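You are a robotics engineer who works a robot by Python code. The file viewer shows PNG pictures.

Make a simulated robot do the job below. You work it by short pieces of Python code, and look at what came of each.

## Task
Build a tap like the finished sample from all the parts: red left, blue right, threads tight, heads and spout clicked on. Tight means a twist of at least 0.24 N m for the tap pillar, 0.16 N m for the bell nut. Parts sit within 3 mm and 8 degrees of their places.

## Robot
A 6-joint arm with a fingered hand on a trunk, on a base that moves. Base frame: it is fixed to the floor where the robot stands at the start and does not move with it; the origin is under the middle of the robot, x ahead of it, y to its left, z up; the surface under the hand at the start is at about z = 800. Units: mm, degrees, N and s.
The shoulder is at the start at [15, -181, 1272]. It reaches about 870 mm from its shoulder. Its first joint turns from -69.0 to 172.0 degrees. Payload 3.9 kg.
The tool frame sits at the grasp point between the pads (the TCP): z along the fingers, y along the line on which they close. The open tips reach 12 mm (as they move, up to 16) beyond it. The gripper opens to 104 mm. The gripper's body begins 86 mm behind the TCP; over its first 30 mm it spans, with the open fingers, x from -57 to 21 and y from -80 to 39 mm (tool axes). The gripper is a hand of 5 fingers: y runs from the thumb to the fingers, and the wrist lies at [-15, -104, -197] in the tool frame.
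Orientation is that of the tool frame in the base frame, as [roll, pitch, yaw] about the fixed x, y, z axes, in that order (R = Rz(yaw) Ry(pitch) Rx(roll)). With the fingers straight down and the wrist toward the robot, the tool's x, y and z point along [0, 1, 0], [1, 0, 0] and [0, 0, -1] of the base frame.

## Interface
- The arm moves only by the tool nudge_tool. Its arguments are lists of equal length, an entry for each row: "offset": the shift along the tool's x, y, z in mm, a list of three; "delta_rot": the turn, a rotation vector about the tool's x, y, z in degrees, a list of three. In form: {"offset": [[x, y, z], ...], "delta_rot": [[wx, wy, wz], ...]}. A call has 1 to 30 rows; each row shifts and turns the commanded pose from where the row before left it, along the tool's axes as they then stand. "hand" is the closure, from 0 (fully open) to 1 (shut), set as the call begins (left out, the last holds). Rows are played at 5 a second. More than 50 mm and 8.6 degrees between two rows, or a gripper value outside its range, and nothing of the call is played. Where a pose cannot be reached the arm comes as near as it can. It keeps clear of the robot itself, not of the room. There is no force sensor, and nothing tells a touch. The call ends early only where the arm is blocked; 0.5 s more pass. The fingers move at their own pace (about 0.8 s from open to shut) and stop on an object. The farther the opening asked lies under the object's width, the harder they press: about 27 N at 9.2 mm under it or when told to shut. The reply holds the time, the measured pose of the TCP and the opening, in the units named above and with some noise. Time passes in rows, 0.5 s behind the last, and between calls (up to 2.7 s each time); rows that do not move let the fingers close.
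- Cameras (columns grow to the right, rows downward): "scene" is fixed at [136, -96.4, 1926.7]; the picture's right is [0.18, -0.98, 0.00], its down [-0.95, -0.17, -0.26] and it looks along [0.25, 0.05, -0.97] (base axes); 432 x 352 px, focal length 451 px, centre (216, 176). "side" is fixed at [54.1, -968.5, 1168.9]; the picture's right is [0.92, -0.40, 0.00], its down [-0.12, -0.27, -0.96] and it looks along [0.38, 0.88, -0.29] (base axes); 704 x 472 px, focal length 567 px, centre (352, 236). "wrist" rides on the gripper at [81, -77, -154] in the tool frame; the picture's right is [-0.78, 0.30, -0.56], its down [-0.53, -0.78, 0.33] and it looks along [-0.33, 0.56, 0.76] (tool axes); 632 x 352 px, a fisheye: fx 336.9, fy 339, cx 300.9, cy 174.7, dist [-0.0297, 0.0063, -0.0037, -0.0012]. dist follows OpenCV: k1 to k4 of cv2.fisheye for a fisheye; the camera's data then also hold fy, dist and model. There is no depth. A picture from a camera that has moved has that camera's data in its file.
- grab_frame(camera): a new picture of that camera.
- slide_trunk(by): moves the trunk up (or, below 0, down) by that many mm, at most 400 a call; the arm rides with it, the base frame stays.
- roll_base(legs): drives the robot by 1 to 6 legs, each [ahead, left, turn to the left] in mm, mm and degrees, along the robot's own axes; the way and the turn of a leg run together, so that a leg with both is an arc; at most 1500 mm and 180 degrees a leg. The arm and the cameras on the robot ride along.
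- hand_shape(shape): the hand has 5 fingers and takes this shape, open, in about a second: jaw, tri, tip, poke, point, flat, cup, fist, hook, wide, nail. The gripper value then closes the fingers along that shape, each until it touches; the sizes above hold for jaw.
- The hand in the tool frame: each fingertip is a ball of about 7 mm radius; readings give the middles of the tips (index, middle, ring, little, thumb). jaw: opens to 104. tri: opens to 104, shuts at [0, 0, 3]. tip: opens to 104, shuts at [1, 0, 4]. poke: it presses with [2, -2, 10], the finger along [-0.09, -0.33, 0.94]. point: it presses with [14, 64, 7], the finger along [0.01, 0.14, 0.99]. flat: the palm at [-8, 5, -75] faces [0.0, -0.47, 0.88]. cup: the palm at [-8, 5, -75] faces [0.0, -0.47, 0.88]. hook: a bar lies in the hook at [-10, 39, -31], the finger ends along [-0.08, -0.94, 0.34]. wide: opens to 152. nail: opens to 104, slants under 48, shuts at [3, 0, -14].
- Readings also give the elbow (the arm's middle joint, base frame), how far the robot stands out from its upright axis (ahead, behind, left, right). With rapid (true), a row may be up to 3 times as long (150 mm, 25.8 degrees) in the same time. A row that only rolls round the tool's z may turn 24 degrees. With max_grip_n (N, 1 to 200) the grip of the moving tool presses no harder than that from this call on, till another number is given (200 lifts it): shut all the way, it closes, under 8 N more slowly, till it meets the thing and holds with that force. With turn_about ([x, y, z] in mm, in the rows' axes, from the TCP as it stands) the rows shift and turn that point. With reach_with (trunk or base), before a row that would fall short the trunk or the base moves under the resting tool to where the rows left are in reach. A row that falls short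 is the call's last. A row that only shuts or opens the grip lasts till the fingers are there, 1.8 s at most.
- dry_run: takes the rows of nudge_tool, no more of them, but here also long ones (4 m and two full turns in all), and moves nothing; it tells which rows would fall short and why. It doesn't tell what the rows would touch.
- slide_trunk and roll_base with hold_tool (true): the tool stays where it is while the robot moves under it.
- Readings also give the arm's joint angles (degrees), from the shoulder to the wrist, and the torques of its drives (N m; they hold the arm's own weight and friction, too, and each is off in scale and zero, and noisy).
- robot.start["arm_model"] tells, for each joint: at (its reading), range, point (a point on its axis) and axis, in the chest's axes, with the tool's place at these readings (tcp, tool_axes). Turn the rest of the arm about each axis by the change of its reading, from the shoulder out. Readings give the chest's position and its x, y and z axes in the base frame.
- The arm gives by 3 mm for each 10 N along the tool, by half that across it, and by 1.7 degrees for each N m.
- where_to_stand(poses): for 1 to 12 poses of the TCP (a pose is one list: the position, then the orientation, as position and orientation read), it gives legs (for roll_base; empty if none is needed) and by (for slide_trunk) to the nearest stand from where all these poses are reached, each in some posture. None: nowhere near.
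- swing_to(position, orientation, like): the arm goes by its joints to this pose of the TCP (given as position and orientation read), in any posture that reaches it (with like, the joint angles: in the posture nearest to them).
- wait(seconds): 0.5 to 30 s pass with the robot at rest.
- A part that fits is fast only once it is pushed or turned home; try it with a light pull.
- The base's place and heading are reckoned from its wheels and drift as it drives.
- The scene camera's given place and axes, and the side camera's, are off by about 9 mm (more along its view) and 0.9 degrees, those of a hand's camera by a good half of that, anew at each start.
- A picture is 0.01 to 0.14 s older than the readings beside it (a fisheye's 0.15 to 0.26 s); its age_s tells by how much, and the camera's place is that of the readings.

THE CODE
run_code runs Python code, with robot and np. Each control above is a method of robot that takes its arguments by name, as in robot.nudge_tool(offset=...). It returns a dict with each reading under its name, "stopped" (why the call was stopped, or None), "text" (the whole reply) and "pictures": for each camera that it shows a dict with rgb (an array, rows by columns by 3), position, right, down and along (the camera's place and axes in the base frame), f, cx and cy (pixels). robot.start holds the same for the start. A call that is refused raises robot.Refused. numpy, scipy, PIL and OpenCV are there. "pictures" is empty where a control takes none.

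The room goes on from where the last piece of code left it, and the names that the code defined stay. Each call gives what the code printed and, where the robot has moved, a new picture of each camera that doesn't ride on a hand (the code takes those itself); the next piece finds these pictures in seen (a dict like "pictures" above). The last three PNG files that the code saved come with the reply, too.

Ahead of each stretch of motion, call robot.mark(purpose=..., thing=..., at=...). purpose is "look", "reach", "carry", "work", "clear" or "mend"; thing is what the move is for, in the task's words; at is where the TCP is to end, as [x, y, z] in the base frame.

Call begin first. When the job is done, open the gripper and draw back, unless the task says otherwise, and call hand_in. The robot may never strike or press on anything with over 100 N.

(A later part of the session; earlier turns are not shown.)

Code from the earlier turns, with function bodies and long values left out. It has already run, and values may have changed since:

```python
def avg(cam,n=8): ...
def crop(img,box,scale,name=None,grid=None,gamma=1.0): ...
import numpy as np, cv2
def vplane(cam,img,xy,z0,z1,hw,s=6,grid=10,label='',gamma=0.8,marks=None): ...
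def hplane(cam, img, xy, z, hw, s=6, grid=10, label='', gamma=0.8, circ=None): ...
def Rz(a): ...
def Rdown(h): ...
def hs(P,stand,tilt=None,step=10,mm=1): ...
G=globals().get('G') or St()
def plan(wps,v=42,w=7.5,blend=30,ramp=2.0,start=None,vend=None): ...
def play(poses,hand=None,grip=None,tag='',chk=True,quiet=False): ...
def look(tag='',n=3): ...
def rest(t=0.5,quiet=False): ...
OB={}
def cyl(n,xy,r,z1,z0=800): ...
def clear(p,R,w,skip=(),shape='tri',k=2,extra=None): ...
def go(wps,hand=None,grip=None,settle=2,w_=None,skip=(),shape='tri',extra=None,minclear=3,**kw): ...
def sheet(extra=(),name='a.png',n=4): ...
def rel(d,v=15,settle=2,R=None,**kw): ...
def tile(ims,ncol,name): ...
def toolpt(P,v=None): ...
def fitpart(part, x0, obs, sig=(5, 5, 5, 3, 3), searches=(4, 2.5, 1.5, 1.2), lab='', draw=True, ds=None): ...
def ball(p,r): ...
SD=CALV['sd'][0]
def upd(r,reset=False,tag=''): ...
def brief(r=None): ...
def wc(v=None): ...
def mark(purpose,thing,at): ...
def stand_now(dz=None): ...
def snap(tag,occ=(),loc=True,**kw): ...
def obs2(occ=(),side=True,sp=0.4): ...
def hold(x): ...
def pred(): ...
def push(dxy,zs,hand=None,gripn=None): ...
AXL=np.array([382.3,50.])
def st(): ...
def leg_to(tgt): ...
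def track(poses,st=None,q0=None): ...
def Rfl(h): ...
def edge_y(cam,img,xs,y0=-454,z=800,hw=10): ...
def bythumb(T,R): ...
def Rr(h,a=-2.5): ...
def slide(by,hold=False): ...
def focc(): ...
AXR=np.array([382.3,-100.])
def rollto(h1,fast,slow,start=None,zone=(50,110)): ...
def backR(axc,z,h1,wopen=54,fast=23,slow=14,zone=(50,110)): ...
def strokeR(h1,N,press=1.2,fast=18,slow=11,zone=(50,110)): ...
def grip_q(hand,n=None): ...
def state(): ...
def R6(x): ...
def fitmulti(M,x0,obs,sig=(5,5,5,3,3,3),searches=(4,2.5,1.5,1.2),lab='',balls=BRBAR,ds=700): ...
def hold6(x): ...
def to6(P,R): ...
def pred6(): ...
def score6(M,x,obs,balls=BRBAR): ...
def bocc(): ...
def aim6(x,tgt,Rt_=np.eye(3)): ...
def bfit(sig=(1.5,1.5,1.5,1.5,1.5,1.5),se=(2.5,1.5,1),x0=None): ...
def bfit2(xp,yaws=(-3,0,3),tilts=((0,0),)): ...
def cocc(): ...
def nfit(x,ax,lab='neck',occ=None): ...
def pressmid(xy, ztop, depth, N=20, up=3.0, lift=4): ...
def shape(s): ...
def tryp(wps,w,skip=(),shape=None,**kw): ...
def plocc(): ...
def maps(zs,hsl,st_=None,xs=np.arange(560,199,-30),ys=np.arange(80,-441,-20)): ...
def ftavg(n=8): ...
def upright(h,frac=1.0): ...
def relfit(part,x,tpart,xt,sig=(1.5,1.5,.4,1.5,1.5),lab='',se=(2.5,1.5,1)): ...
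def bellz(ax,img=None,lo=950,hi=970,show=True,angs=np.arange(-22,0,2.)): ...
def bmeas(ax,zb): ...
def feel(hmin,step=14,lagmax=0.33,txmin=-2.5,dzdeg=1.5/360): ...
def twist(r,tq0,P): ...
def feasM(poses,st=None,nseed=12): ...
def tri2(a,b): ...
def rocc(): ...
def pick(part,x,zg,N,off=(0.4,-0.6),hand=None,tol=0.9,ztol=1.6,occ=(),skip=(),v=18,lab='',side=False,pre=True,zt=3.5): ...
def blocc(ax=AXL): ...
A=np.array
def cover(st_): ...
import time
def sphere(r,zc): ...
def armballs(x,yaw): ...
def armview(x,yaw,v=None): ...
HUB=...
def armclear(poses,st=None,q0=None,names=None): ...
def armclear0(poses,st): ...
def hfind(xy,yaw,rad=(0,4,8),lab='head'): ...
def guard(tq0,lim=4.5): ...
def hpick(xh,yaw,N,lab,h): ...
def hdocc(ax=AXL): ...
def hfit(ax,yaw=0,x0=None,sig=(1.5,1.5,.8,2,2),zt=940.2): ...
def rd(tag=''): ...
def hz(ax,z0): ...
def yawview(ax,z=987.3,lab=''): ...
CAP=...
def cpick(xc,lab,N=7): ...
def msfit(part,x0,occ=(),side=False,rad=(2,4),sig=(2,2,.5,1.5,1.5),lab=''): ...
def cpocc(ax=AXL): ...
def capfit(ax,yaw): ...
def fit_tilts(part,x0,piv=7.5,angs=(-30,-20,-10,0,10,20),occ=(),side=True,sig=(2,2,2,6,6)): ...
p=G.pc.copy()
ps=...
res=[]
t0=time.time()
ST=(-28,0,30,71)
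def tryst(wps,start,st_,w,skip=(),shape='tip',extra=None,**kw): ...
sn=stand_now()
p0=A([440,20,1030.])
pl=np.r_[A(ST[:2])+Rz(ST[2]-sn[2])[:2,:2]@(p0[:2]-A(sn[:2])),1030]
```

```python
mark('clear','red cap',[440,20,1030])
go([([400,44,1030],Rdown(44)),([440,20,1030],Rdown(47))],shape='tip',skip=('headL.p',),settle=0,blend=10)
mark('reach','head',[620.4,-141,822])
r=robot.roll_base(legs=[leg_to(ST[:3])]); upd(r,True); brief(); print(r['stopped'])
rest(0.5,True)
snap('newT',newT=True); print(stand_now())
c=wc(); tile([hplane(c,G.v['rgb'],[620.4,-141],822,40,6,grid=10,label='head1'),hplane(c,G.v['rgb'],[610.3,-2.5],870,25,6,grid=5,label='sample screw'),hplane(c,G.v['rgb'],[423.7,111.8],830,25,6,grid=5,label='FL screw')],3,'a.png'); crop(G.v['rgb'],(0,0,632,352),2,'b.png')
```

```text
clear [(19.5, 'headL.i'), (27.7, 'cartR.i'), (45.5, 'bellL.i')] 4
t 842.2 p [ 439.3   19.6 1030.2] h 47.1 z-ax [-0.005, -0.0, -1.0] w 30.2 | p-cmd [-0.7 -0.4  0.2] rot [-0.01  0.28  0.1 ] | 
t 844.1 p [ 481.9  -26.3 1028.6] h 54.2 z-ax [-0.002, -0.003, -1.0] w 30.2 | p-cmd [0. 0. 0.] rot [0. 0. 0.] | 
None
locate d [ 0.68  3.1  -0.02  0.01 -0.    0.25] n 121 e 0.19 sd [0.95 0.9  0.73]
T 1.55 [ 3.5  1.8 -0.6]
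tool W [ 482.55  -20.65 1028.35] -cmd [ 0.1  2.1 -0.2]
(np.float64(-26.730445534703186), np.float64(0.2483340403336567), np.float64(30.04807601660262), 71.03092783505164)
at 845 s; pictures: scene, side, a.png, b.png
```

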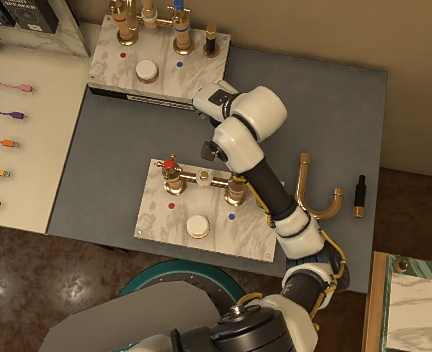

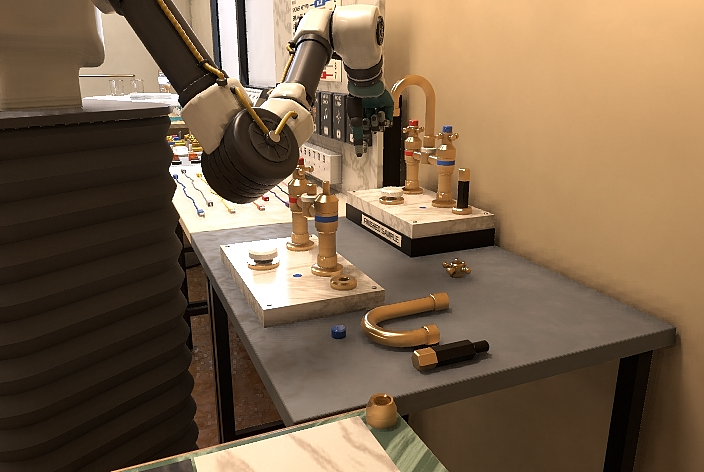

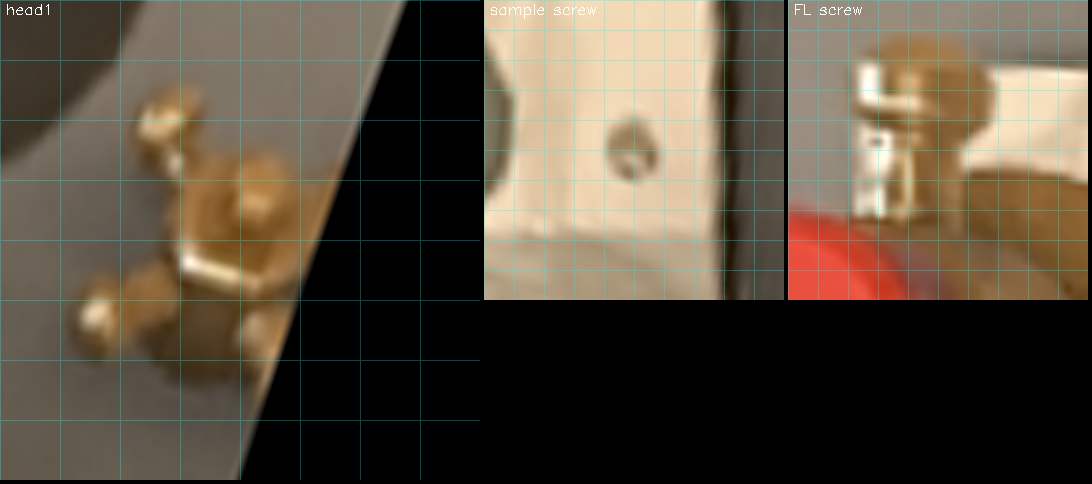

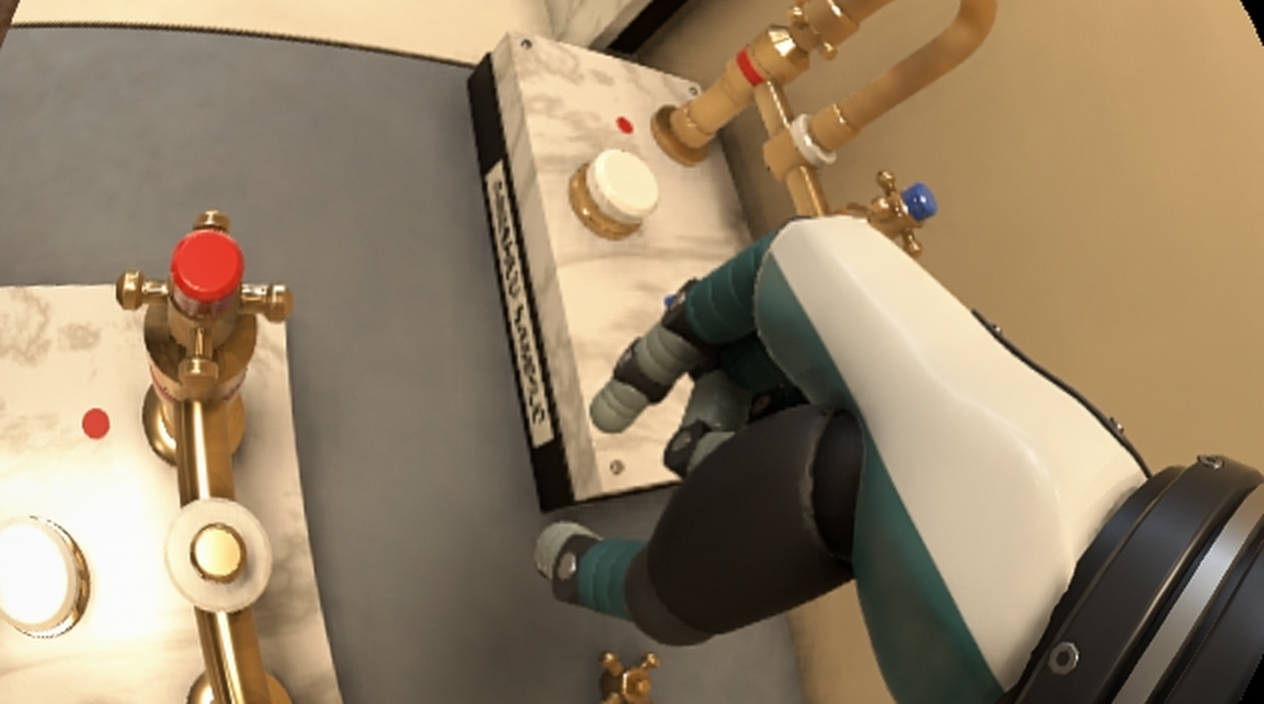

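```python
wps=[([560,-90,980],Rdown(62)),([615,-135,900],Rdown(69)),([620.4,-141,861],Rdown(70))]
P=plan(wps); ac=armclear(P+[(A([620.4,-141,821.5]),Rdown(70))]); print(min(ac),min(a[2] for a in ac)); assert min(ac)[0]>15
go(wps,hand=1-34/104,shape='tip',skip=('head1',),settle=3)
snap('head1',loc=False); xh=hfind([620.4,-141],25); sheet([armview(xh,25),hplane(wc(),G.v['rgb'],xh[:2],817.7,36,6,grid=6)]); print(toolpt(xh[:3]))
```

```text
(88, 'cartB.i', 25) 19
clear [(49.5, 'table'), (50.7, 'sampletap'), (71.8, 'sample')] 9
t 847.9 p [ 620.6 -139.3  864.9] h 69.9 z-ax [-0.001, -0.003, -1.0] w 34.1 | p-cmd [0.2 1.7 3.9] rot [-0.19  0.07 -0.05] | 
tool W [ 621.07 -140.63  864.17] -cmd [0.7 0.4 3.2]
score 0.49
head pose [ 622.79 -142.7   800.2     0.01    0.05] sd [0.39 0.22 0.58 0.19 0.2 ] n [88]
[-2.41 -1.23 63.97]
at 848 s; pictures: scene, side, a.png
```

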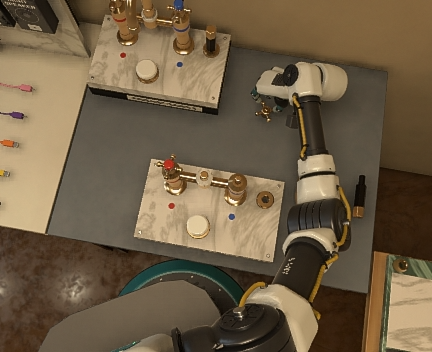

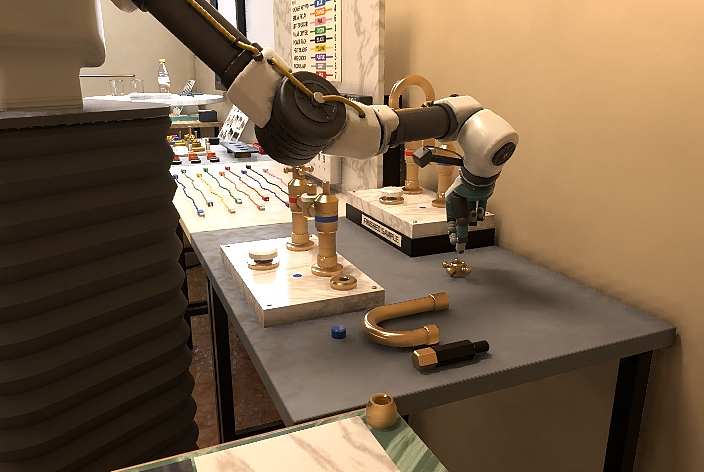

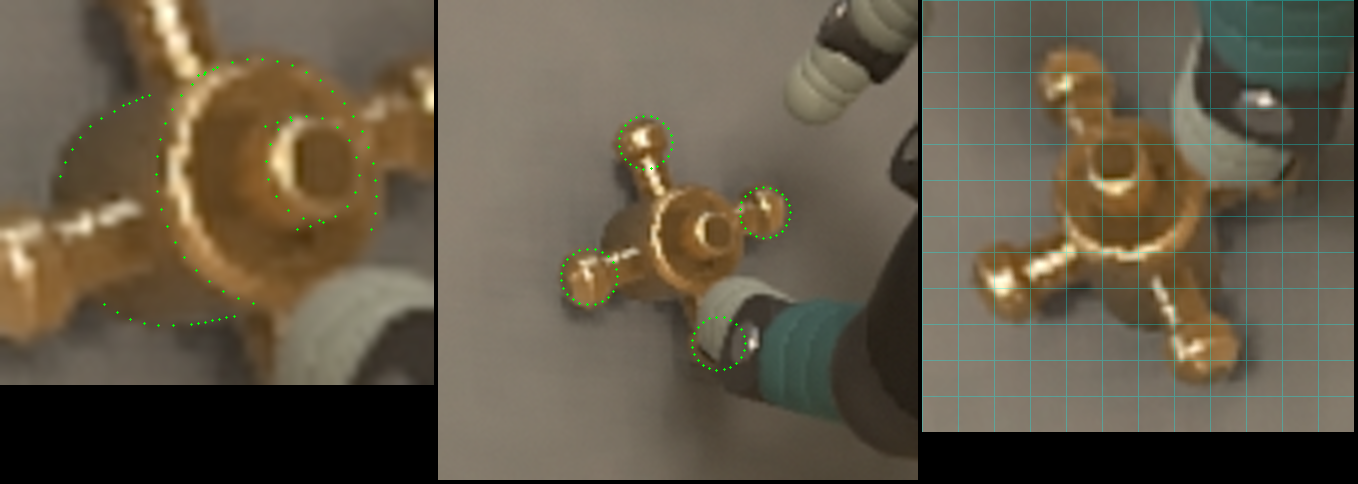

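```python
xh=hpick(xh,25.5,14,'head1',70.5); sheet([armview(xh,25.5),hplane(wc(),G.v['rgb'],xh[:2],817.7,36,6,grid=6)])
```

```text
arm [(87, 'cartB.i', 22)]
clear [(70.9, 'sample'), (85.8, 'sampletap'), (104.0, 'spout')] 5
t 849.4 p [ 623.2 -140.6  819.2] h 70.4 z-ax [-0.002, 0.001, -1.0] w 34.1 | p-cmd [0.5 1.7 0.6] rot [ 0.03  0.09 -0.05] | 
tool W [ 624.48 -140.71  818.89] -cmd [1.8 1.6 0.4]
head1 pose [ 623.93 -142.18  800.27    0.02    0.08] sd [0.44 0.26 0.56 0.2  0.2 ] n [86]
off [-0.2 -0.8 -2.9]
t 850.1 p [ 621.6 -142.   820.3] h 70.4 z-ax [-0.002, 0.001, -1.0] w 34.1 | p-cmd [-1.   1.  -0.6] rot [ 0.03  0.09 -0.05] | 
tool W [ 623.61 -142.28  820.63] -cmd [ 1.   0.7 -0.2]
head1 pose [ 623.26 -142.6   800.34    0.03    0.11] sd [0.42 0.25 0.56 0.2  0.2 ] n [97]
off [ 0.   0.4 -1.2]
t 851.7 p [ 622.  -141.9  820.3] h 70.4 z-ax [-0.004, -0.0, -1.0] w 20.7 | p-cmd [-0.6  1.1 -0.6] rot [-0.03  0.22 -0.05] | 
[[0.1, 17.2, 3.5], [1.2, -14.6, 1.7]]
tool W [ 623.96 -142.15  820.58] -cmd [ 1.4  0.8 -0.2]
head1 pose [ 623.06 -141.46  800.42    0.56    1.16] sd [0.6  0.6  0.72 1.17 1.06] n [81]
in hand [ 1.02  0.41 20.17] [-0.02 -0.01 -1.  ]
at 852 s; pictures: scene, side, a.png
```

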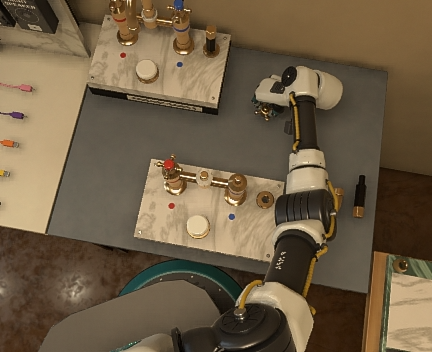

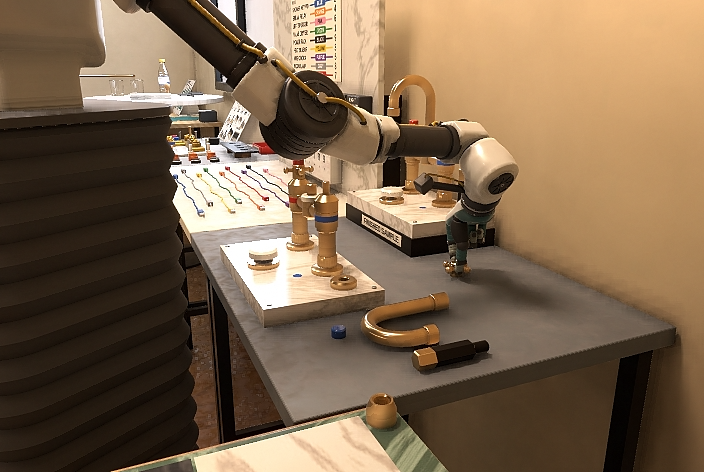

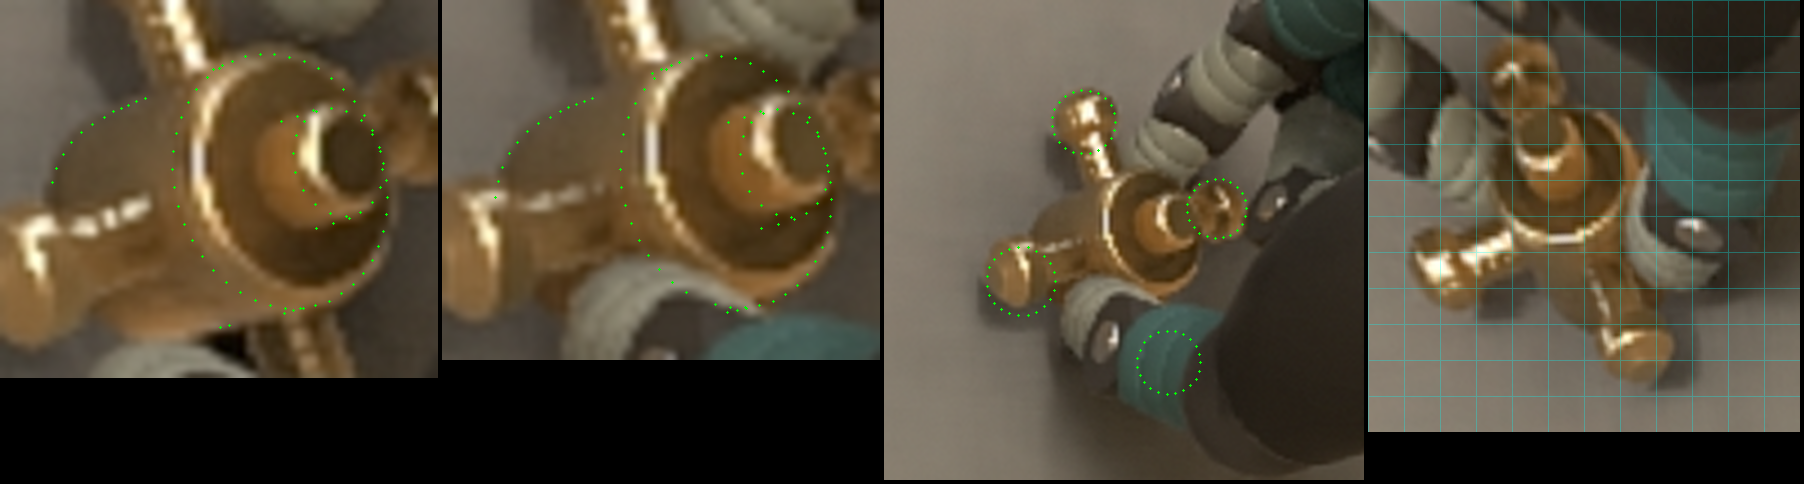

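```python
OB.pop('head1')
mark('carry','head',[382.3,-100,990])
G.hp=np.array([0.3,0.8,20.3]); G.ha=np.array([0,0,-1.])
Rf=Rdown(138); pf=np.r_[AXR,999]-Rf@G.hp
wps=[(G.pc+[0,0,40],G.Rc),([545,-125,985],Rdown(95)),([450,-103,1025],Rdown(124)),(pf,Rf)]
P=plan(wps); ac=armclear(P); print(min(ac),min(a[2] for a in ac)); assert min(ac)[0]>15 and min(a[2] for a in ac)>3
go(wps,shape='tip',skip=('table',),settle=3,v=40)
snap('head',hdocc(AXR)+[ball([383,50,987],34)]); xw,tw=hfit(AXR); G.ims.append(hplane(wc(),G.v['rgb'],xw[:2],xw[2]+17.7,36,6,grid=6)); sheet(n=3)
```

```text
(92, 'cartB.i', 26) 15
clear [(20.1, 'cartB.i'), (39.8, 'bellR.i'), (55.9, 'brB.n')] 13
t 855.8 p [ 381.2  -99.8 1019.9] h 137.9 z-ax [-0.004, -0.001, -1.0] w 20.3 | p-cmd [-1.9  0.5  0.6] rot [-0.08  0.21 -0.05] | 
locate d [-0.96  1.43 -1.    0.08  0.03  0.08] n 242 e 0.20 sd [0.57 0.48 0.4 ]
tool W [ 381.94  -98.28 1020.25] -cmd [-1.2  2.   0.9]
both [ 381.41  -97.01 1000.66   -0.72   -0.42] 
wrist: part [ 381.38  -97.02 1000.7    -0.67   -0.33] tgt [381.96 -99.11 940.2 ] d [ 0.57 -2.09]  | across: wrist 1.27 side 1.74 side [ 381.39  -97.03 1000.67   -0.68   -0.37] rt [ 0.94 -0.35]
at 856 s; pictures: scene, side, a.png
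```

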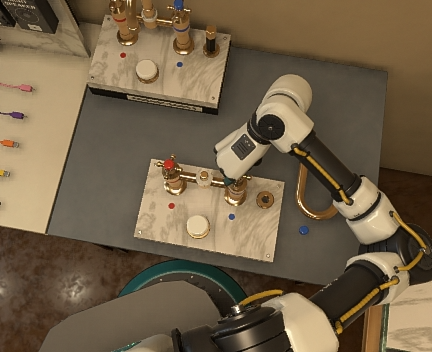

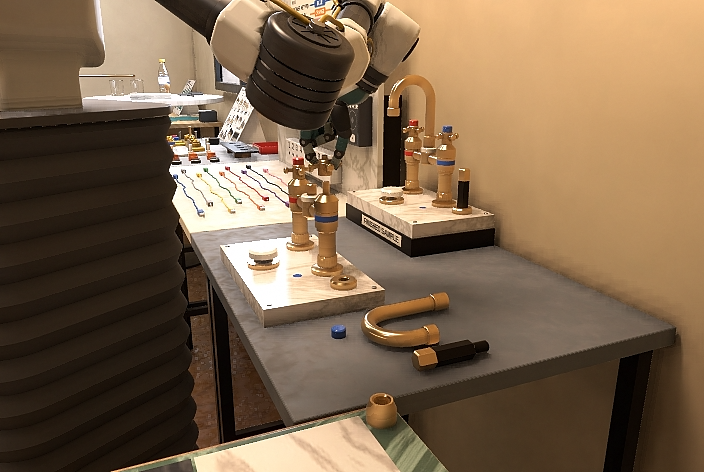

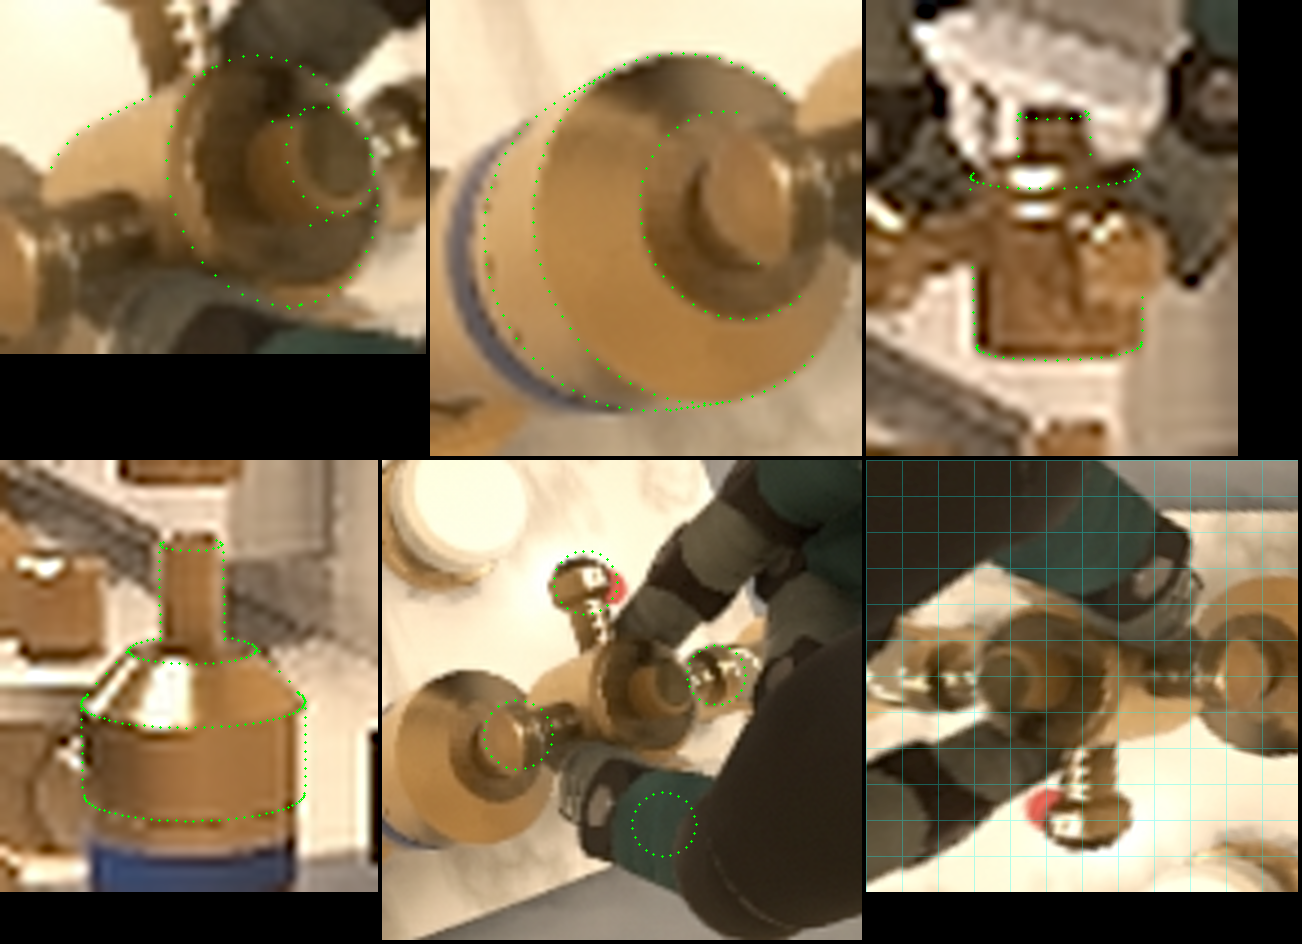

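```python
hold(xw); rel(np.array([0.8,-1.9,-8.3]),v=10,settle=3)
snap('head',hdocc(AXR)+[ball([383,50,987],34)]); xw,tw=hfit(AXR); sheet(n=5)
```

```text
in hand [-0.63  1.24 19.55] [-0.    0.01 -1.  ]
t 857.2 p [ 383.9 -102.  1012.5] h 137.9 z-ax [-0.002, -0.003, -1.0] w 20.3 | p-cmd [-0.   0.2  1.5] rot [-0.15  0.13 -0.05] | 
locate d [ 0.1  -0.13 -0.23  0.04 -0.01  0.05] n 233 e 0.19 sd [0.55 0.47 0.38]
tool W [ 383.82 -101.11 1011.65] -cmd [-0.1  1.1  0.7]
both [ 383.41 -100.19  992.53   -0.98   -0.89] 
wrist: part [ 383.29 -100.08  992.52   -0.76   -0.59] tgt [382.05 -98.99 940.2 ] d [-1.24  1.09]  | across: wrist -1.55 side -1.24 side [ 383.41 -100.14  992.53   -0.8    -0.67] rt [ 0.94 -0.35]
at 857 s; pictures: scene, side, a.png
```

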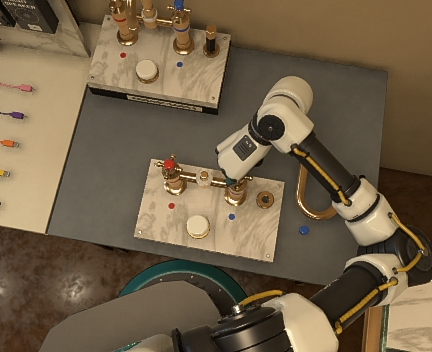

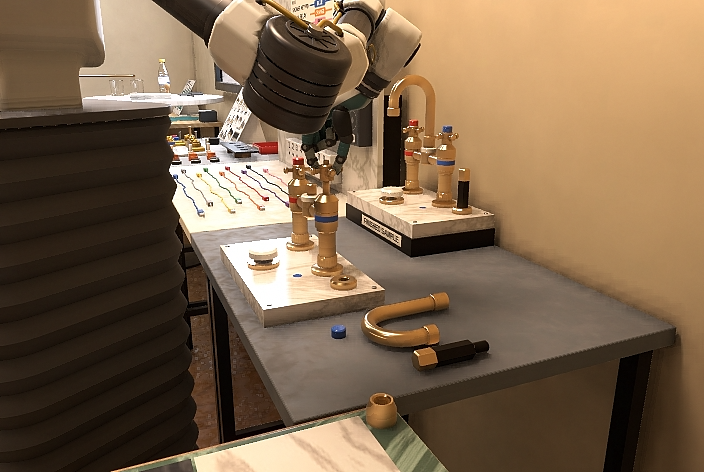

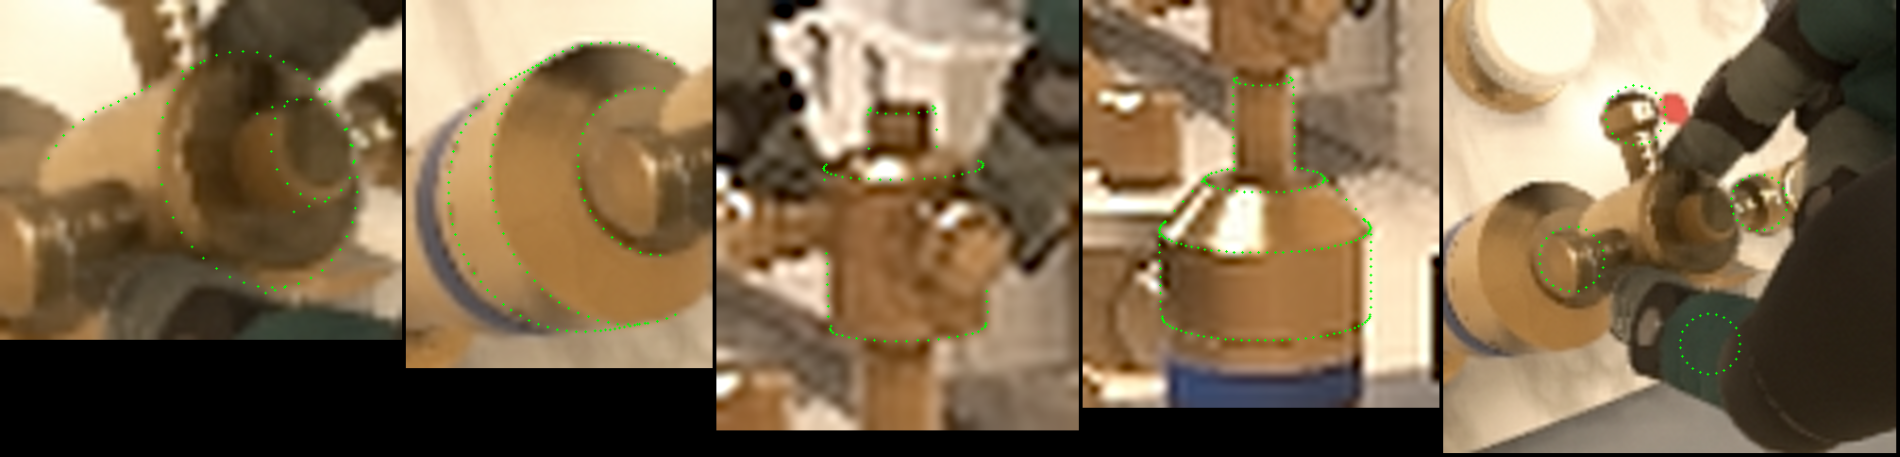

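```python
hold(xw)
push([-0.8,0.6],[0.5,2,3.5,5,7,7,7])
snap('head',hdocc(AXR)+[ball([383,50,987],34)]); x=fitpart(HUB,pred(),obs2([armballs(pred(),0)],True),sig=(2,2,2,3,3),searches=(2.5,1.5,1),lab='head'); print(toolpt(x[:3]).round(1),G.r['fingertips'][::4]); sheet([vplane(SD,G.sd['rgb'],AXR,945,1030,35,s=6)])
```

```text
in hand [-0.49  1.07 19.13] [ 0.    0.02 -1.  ]
t 858.7 p [ 383.  -101.4 1004.7] h 137.9 z-ax [-0.005, -0.003, -1.0] w 20.4 | p-cmd [-0.1  0.2  0.7] rot [-0.16  0.28 -0.05] | 
force [-0.1  0.1  0.1] give [-0.1 -0.  -0.8]
locate d [ 1.3  -1.1   0.93 -0.   -0.02 -0.02] n 230 e 0.19 sd [0.54 0.46 0.37]
tool W [ 383.3  -100.63 1004.08] -cmd [0.2 1.  0.1]
head pose [ 382.57 -100.1   985.14   -1.32   -0.23] sd [0.34 0.58 0.43 1.14 0.79] n [89, 80]
[ 0.   0.9 18.9] [[0.1, 17.2, 3.5], [-1.1, -15.2, 1.5]]
at 859 s; pictures: scene, side, a.png
```

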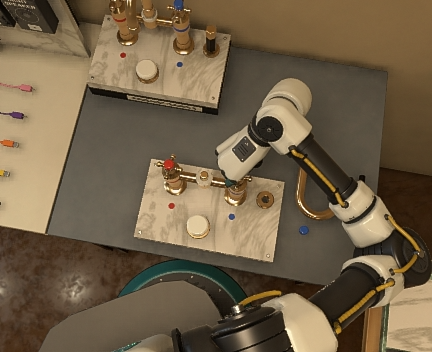

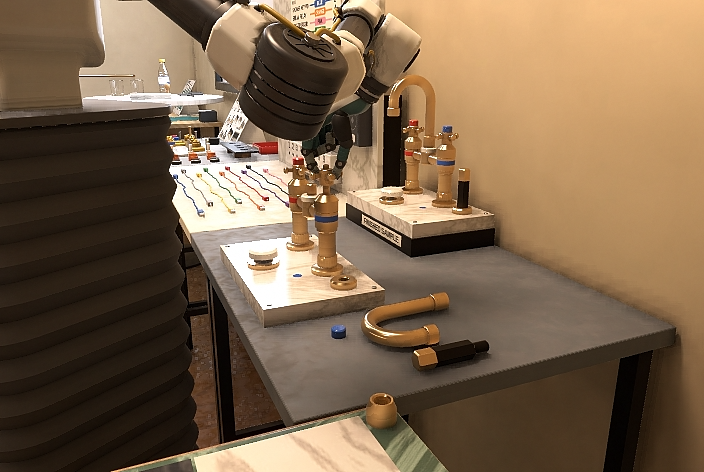

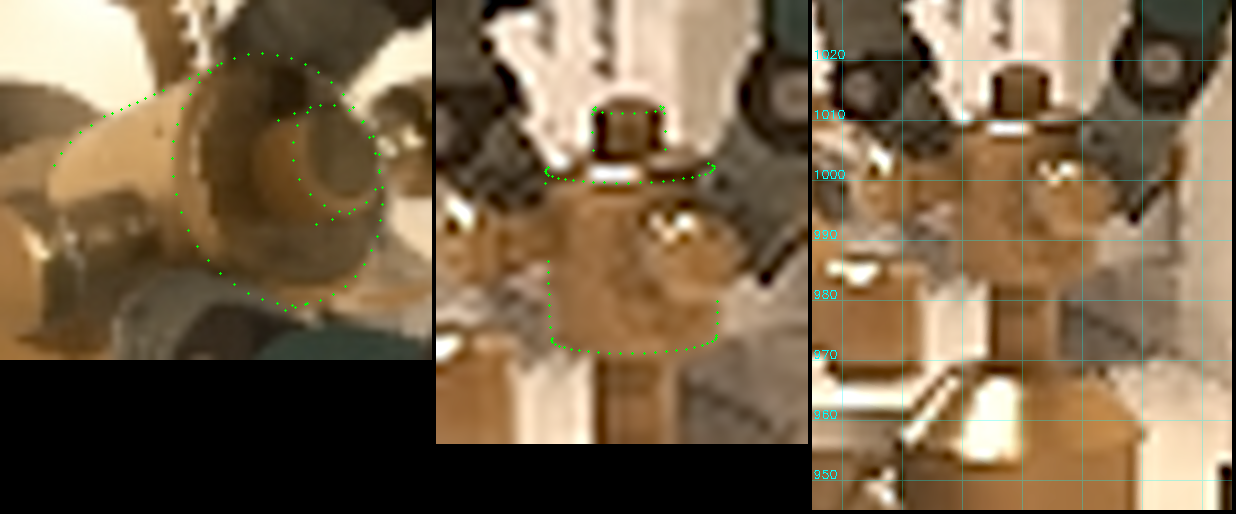

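```python
mark('work','head',[382.3,-100,988])
tq0=np.array(G.r['joint torques']); e0=G.p-G.pc; p0=G.pc+[-0.2,0.2,0]
play([(p0-[0,0,z],G.Rc) for z in (2.5,6,9.5,12,13,13)],hand=1.0,grip=22,chk=False,quiet=True); rd()
for z in (15.5,18,20.5,22.5,24):
    play([(p0-[0,0,z],G.Rc)],chk=False,quiet=True); f=rd()
    if f[2]>12: break
def hdocc(ax=AXR): return [ball(pred()[:3]+[0,0,16],32),ball([ax[0],ax[1],955],27),ball([383,50,987],34)]
x=hz(AXR,970); sheet(); zlast=z
```

```text
cmd dz -13.0 z 990.7 F [1.4 0.3 0.6] give [-0.7  0.6 -1. ] [[0.1, 17.2, 3.5], [2.2, -14.4, 2.9]]
 cmd dz -15.5 z 989.8 F [ 1.7 -0.2  6. ] give [-0.7  1.1  0.6] [[0.1, 17.2, 3.5], [0.8, -14.1, 2.7]]
 cmd dz -18.0 z 989.6 F [ 2.3 -0.1  8.1] give [ 0.8 -0.9  2.9] [[0.1, 17.2, 3.5], [0.5, -13.5, 3.0]]
 cmd dz -20.5 z 989.2 F [2.8 0.2 9.9] give [ 0.8 -0.8  5. ] [[0.1, 17.2, 3.5], [0.3, -14.6, 2.7]]
 cmd dz -22.5 z 988.0 F [ 3.4 -0.7 14.6] give [-0.4  0.5  5.8] [[0.1, 16.3, 3.2], [0.3, -14.6, 2.7]]
head [ 381.08 -100.01  969.46   -0.65    1.21] in tool [ 0.3  1.3 18.1]
at 862 s; pictures: scene, side, a.png
```

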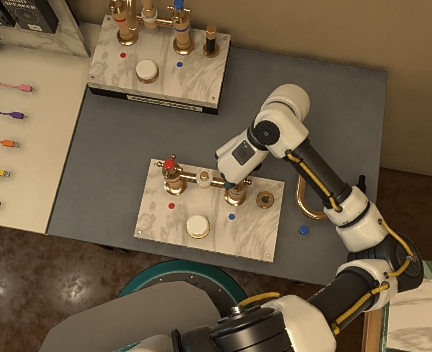

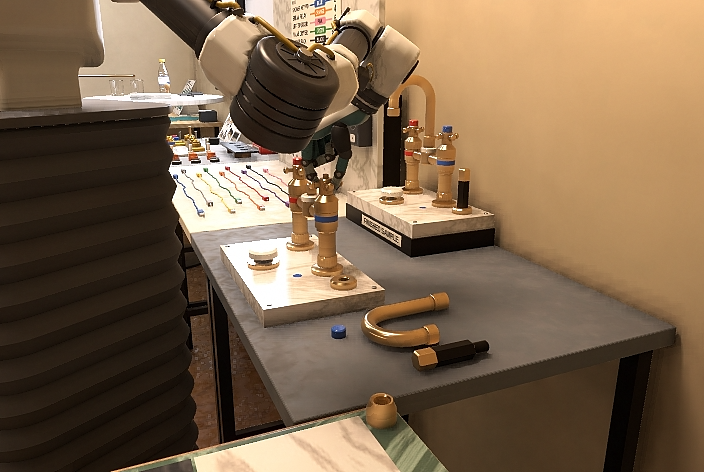

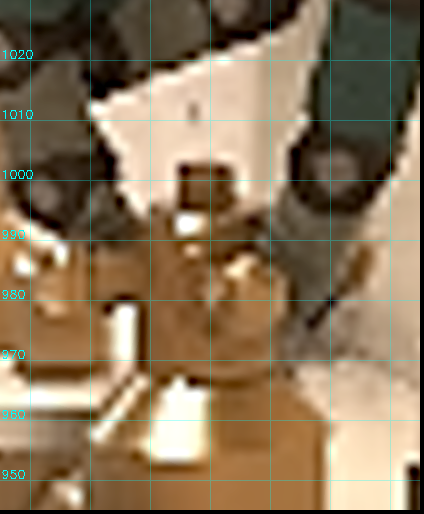

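```python
for z in (17,14,12,10.5,9.3):
    play([(p0-[0,0,z],G.Rc)],chk=False,quiet=True); f=rd()
    if f[2]<-4.5: break
x=hz(AXR,970.5); bellz(AXR,show=False); sheet()
```

```text
cmd dz -17.0 z 988.7 F [2.  0.7 2.3] give [-1.2  0.3  1. ] [[0.4, 16.9, 3.1], [0.3, -14.6, 2.7]]
 cmd dz -14.0 z 989.2 F [ 1.7  1.2 -4.9] give [-1.2  1.5 -1.5] [[0.4, 16.9, 3.1], [0.3, -14.6, 2.7]]
head [ 381.16 -100.12  969.36   -0.58    1.14] in tool [ 0.4  1.1 18.3]
shoulder z 958.2 -> bottom 940.2 (grad 17.6)
at 863 s; pictures: scene, side, a.png
```

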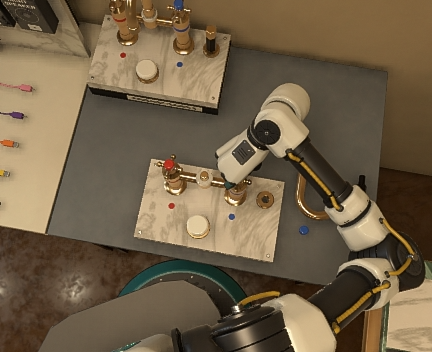

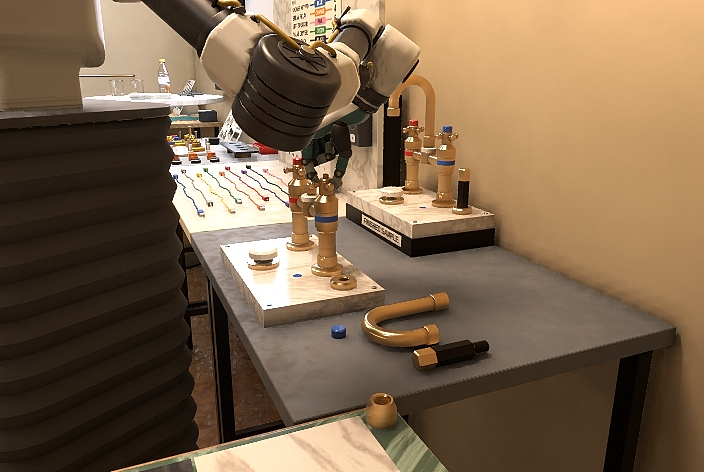

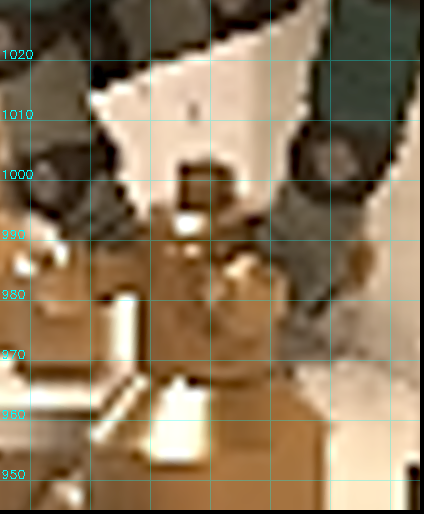

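```python
play([(p0-[0,0,12],G.Rc)],chk=False,quiet=True); f=rd()
x=hz(AXR,970.5); bellz(AXR,show=False); sheet()
```

```text
cmd dz -12.0 z 991.7 F [ 0.3  1.9 -6.6] give [ 0.1  0.2 -1. ] [[0.4, 16.9, 3.1], [0.3, -14.6, 2.7]]
head [381.49 -99.74 971.36  -0.85   1.28] in tool [ 0.3  1.1 18.7]
shoulder z 961.4 -> bottom 943.4 (grad 20.1)
at 863 s; pictures: scene, side, a.png
```

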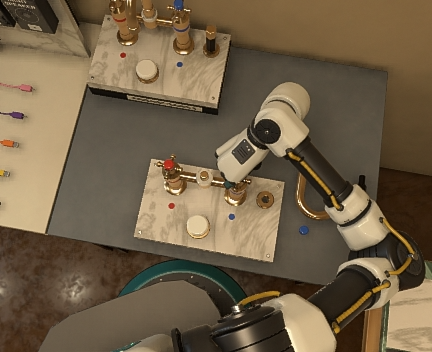

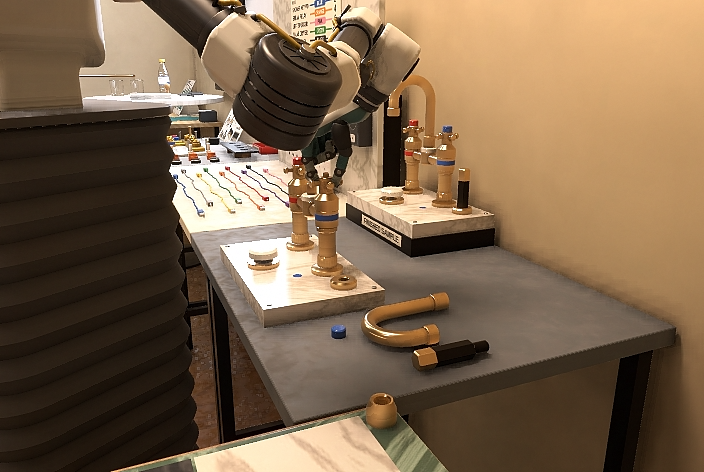

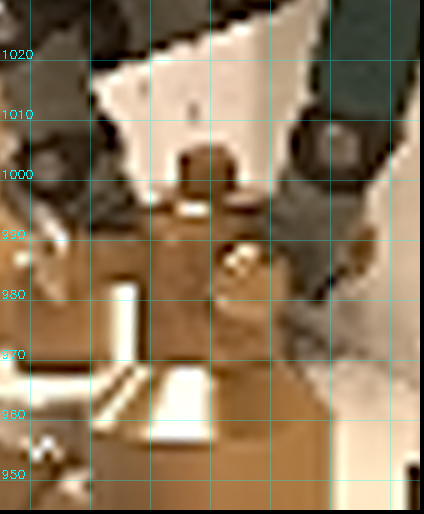

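```python
import time, inspect
mark('work','right head',p0-[0,0,20])
play([(p0-[0,0,z],G.Rc) for z in (15,18,20,20,20)],chk=False); rd('push')
look()
G.ims=[]; bellz(AXL); bellz(AXR); sheet(G.ims) if False else None
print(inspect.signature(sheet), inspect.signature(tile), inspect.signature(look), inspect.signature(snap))
```

```text
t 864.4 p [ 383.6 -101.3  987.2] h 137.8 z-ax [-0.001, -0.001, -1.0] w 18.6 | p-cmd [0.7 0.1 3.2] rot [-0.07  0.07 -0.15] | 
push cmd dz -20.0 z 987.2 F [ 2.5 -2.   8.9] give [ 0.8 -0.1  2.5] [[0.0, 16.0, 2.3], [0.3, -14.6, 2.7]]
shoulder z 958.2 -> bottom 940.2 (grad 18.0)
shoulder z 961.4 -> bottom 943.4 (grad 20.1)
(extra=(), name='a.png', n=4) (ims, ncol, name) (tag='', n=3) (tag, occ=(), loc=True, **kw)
at 864 s; pictures: scene, side
```

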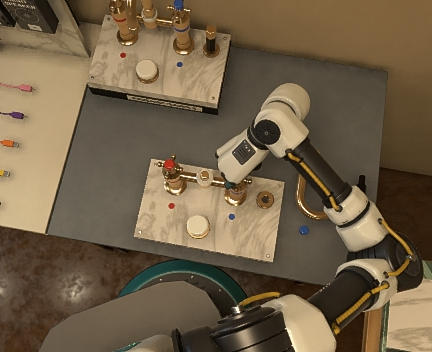

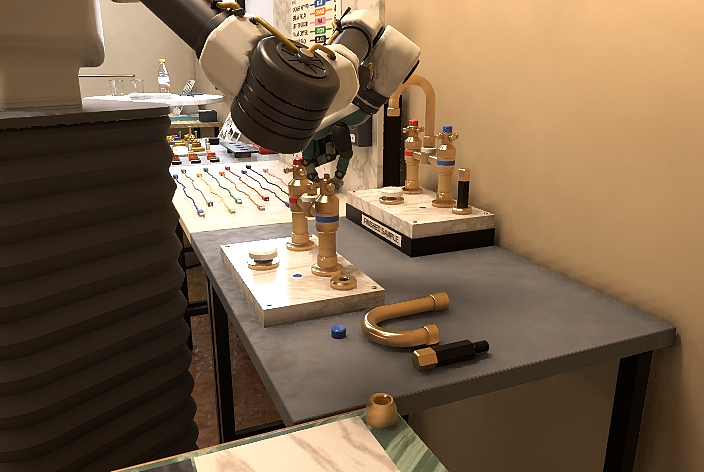

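```python
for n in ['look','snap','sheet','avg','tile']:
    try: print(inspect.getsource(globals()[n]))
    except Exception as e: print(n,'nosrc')
im=avg('side',4)
print(type(im))
```

```text
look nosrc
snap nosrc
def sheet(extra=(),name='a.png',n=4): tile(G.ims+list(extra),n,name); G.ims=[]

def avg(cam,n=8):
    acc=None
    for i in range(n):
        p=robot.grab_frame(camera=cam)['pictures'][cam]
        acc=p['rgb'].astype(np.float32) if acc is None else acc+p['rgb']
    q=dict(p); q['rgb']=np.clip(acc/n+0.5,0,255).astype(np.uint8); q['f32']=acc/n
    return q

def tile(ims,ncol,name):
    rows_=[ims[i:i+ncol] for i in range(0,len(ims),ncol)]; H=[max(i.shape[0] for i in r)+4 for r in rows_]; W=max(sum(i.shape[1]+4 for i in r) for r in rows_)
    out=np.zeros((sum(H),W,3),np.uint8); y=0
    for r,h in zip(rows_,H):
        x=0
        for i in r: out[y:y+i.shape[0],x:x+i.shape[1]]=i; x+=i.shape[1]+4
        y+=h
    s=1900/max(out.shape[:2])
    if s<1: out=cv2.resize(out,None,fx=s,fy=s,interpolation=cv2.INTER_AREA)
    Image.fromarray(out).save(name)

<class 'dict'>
at 864 s; pictures: none, as the robot has not moved
```

```python
G.ims=[]; bellz(AXL,im['rgb']); bellz(AXR,im['rgb']); G.ims.append(vplane(SD,im['rgb'],AXR,900,1030,40,s=5)); sheet()
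```

```text
shoulder z 958.2 -> bottom 940.2 (grad 18.0)
shoulder z 958.2 -> bottom 940.2 (grad 19.7)
at 864 s; pictures: a.png
```

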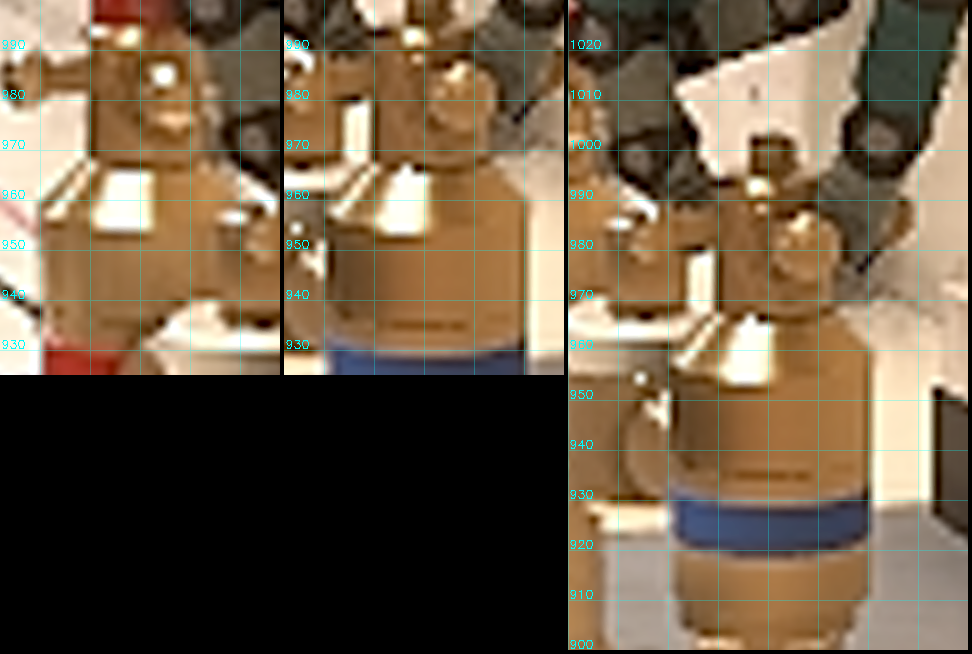

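```python
mark('clear','right head',p0+[0,0,22])
play([(p0-[0,0,17],G.Rc),(p0-[0,0,16.5],G.Rc)],chk=False)
play([(p0-[0,0,16.5],G.Rc)]*2+[(p0-[0,0,z],G.Rc) for z in (12,4,-8,-18,-22,-22)],hand=1-36/104,chk=False)
cyl('headR.i',AXR,29,994,980); cyl('headR.p',AXR,11.7,1008,968)
snap('rel',hdocc(AXR))
G.ims=[]; bellz(AXL); bellz(AXR); x=hz(AXR,969.5); G.ims.append(hplane(wc(),G.v['rgb'],AXR,988,45,s=5)); sheet()
print(list(OB.keys())); print(stand_now())
```

```text
t 865.0 p [ 383.3 -101.8  988. ] h 137.8 z-ax [-0.002, -0.003, -1.0] w 18.7 | p-cmd [ 0.4 -0.4  0.5] rot [-0.15  0.13 -0.15] | 
t 867.6 p [ 382.2 -101.4 1027.1] h 137.8 z-ax [-0.002, -0.003, -1.0] w 36.0 | p-cmd [-0.7 -0.   1.1] rot [-0.15  0.13 -0.15] | 
locate d [-0.78  0.03 -0.56  0.04  0.03  0.01] n 247 e 0.19 sd [0.57 0.49 0.39]
tool W [ 381.7  -100.47 1025.33] -cmd [-1.2  0.9 -0.7]
shoulder z 958.2 -> bottom 940.2 (grad 17.8)
shoulder z 958.2 -> bottom 940.2 (grad 19.9)
head [ 382.79 -100.87  969.77   -0.57    1.03] in tool [-0.7 -1.1 55.7]
['wall', 'table', 'plate', 'sample', 'sampletap', 'nbtable', 'capB', 'holder', 'waste', 'waste.pin', 'spout', 'spray', 'fl1', 'pil1', 'fl2', 'pil2', 'pil1.s', 'pil2.s', 'brC', 'brC.p', 'brR', 'brR.n', 'brB', 'brB.n', 'bridge.bar', 'cartB.i', 'plug.i', 'cartR.i', 'bellR.i', 'nbboard', 'nbcup', 'ring.i', 'bellL.i', 'headL.i', 'headL.p', 'headR.i', 'headR.p']
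(np.float64(-26.733147108327376), np.float64(0.34829754117247824), np.float64(30.04807601660262), 71.44329896907212)
at 868 s; pictures: scene, side, a.png
```

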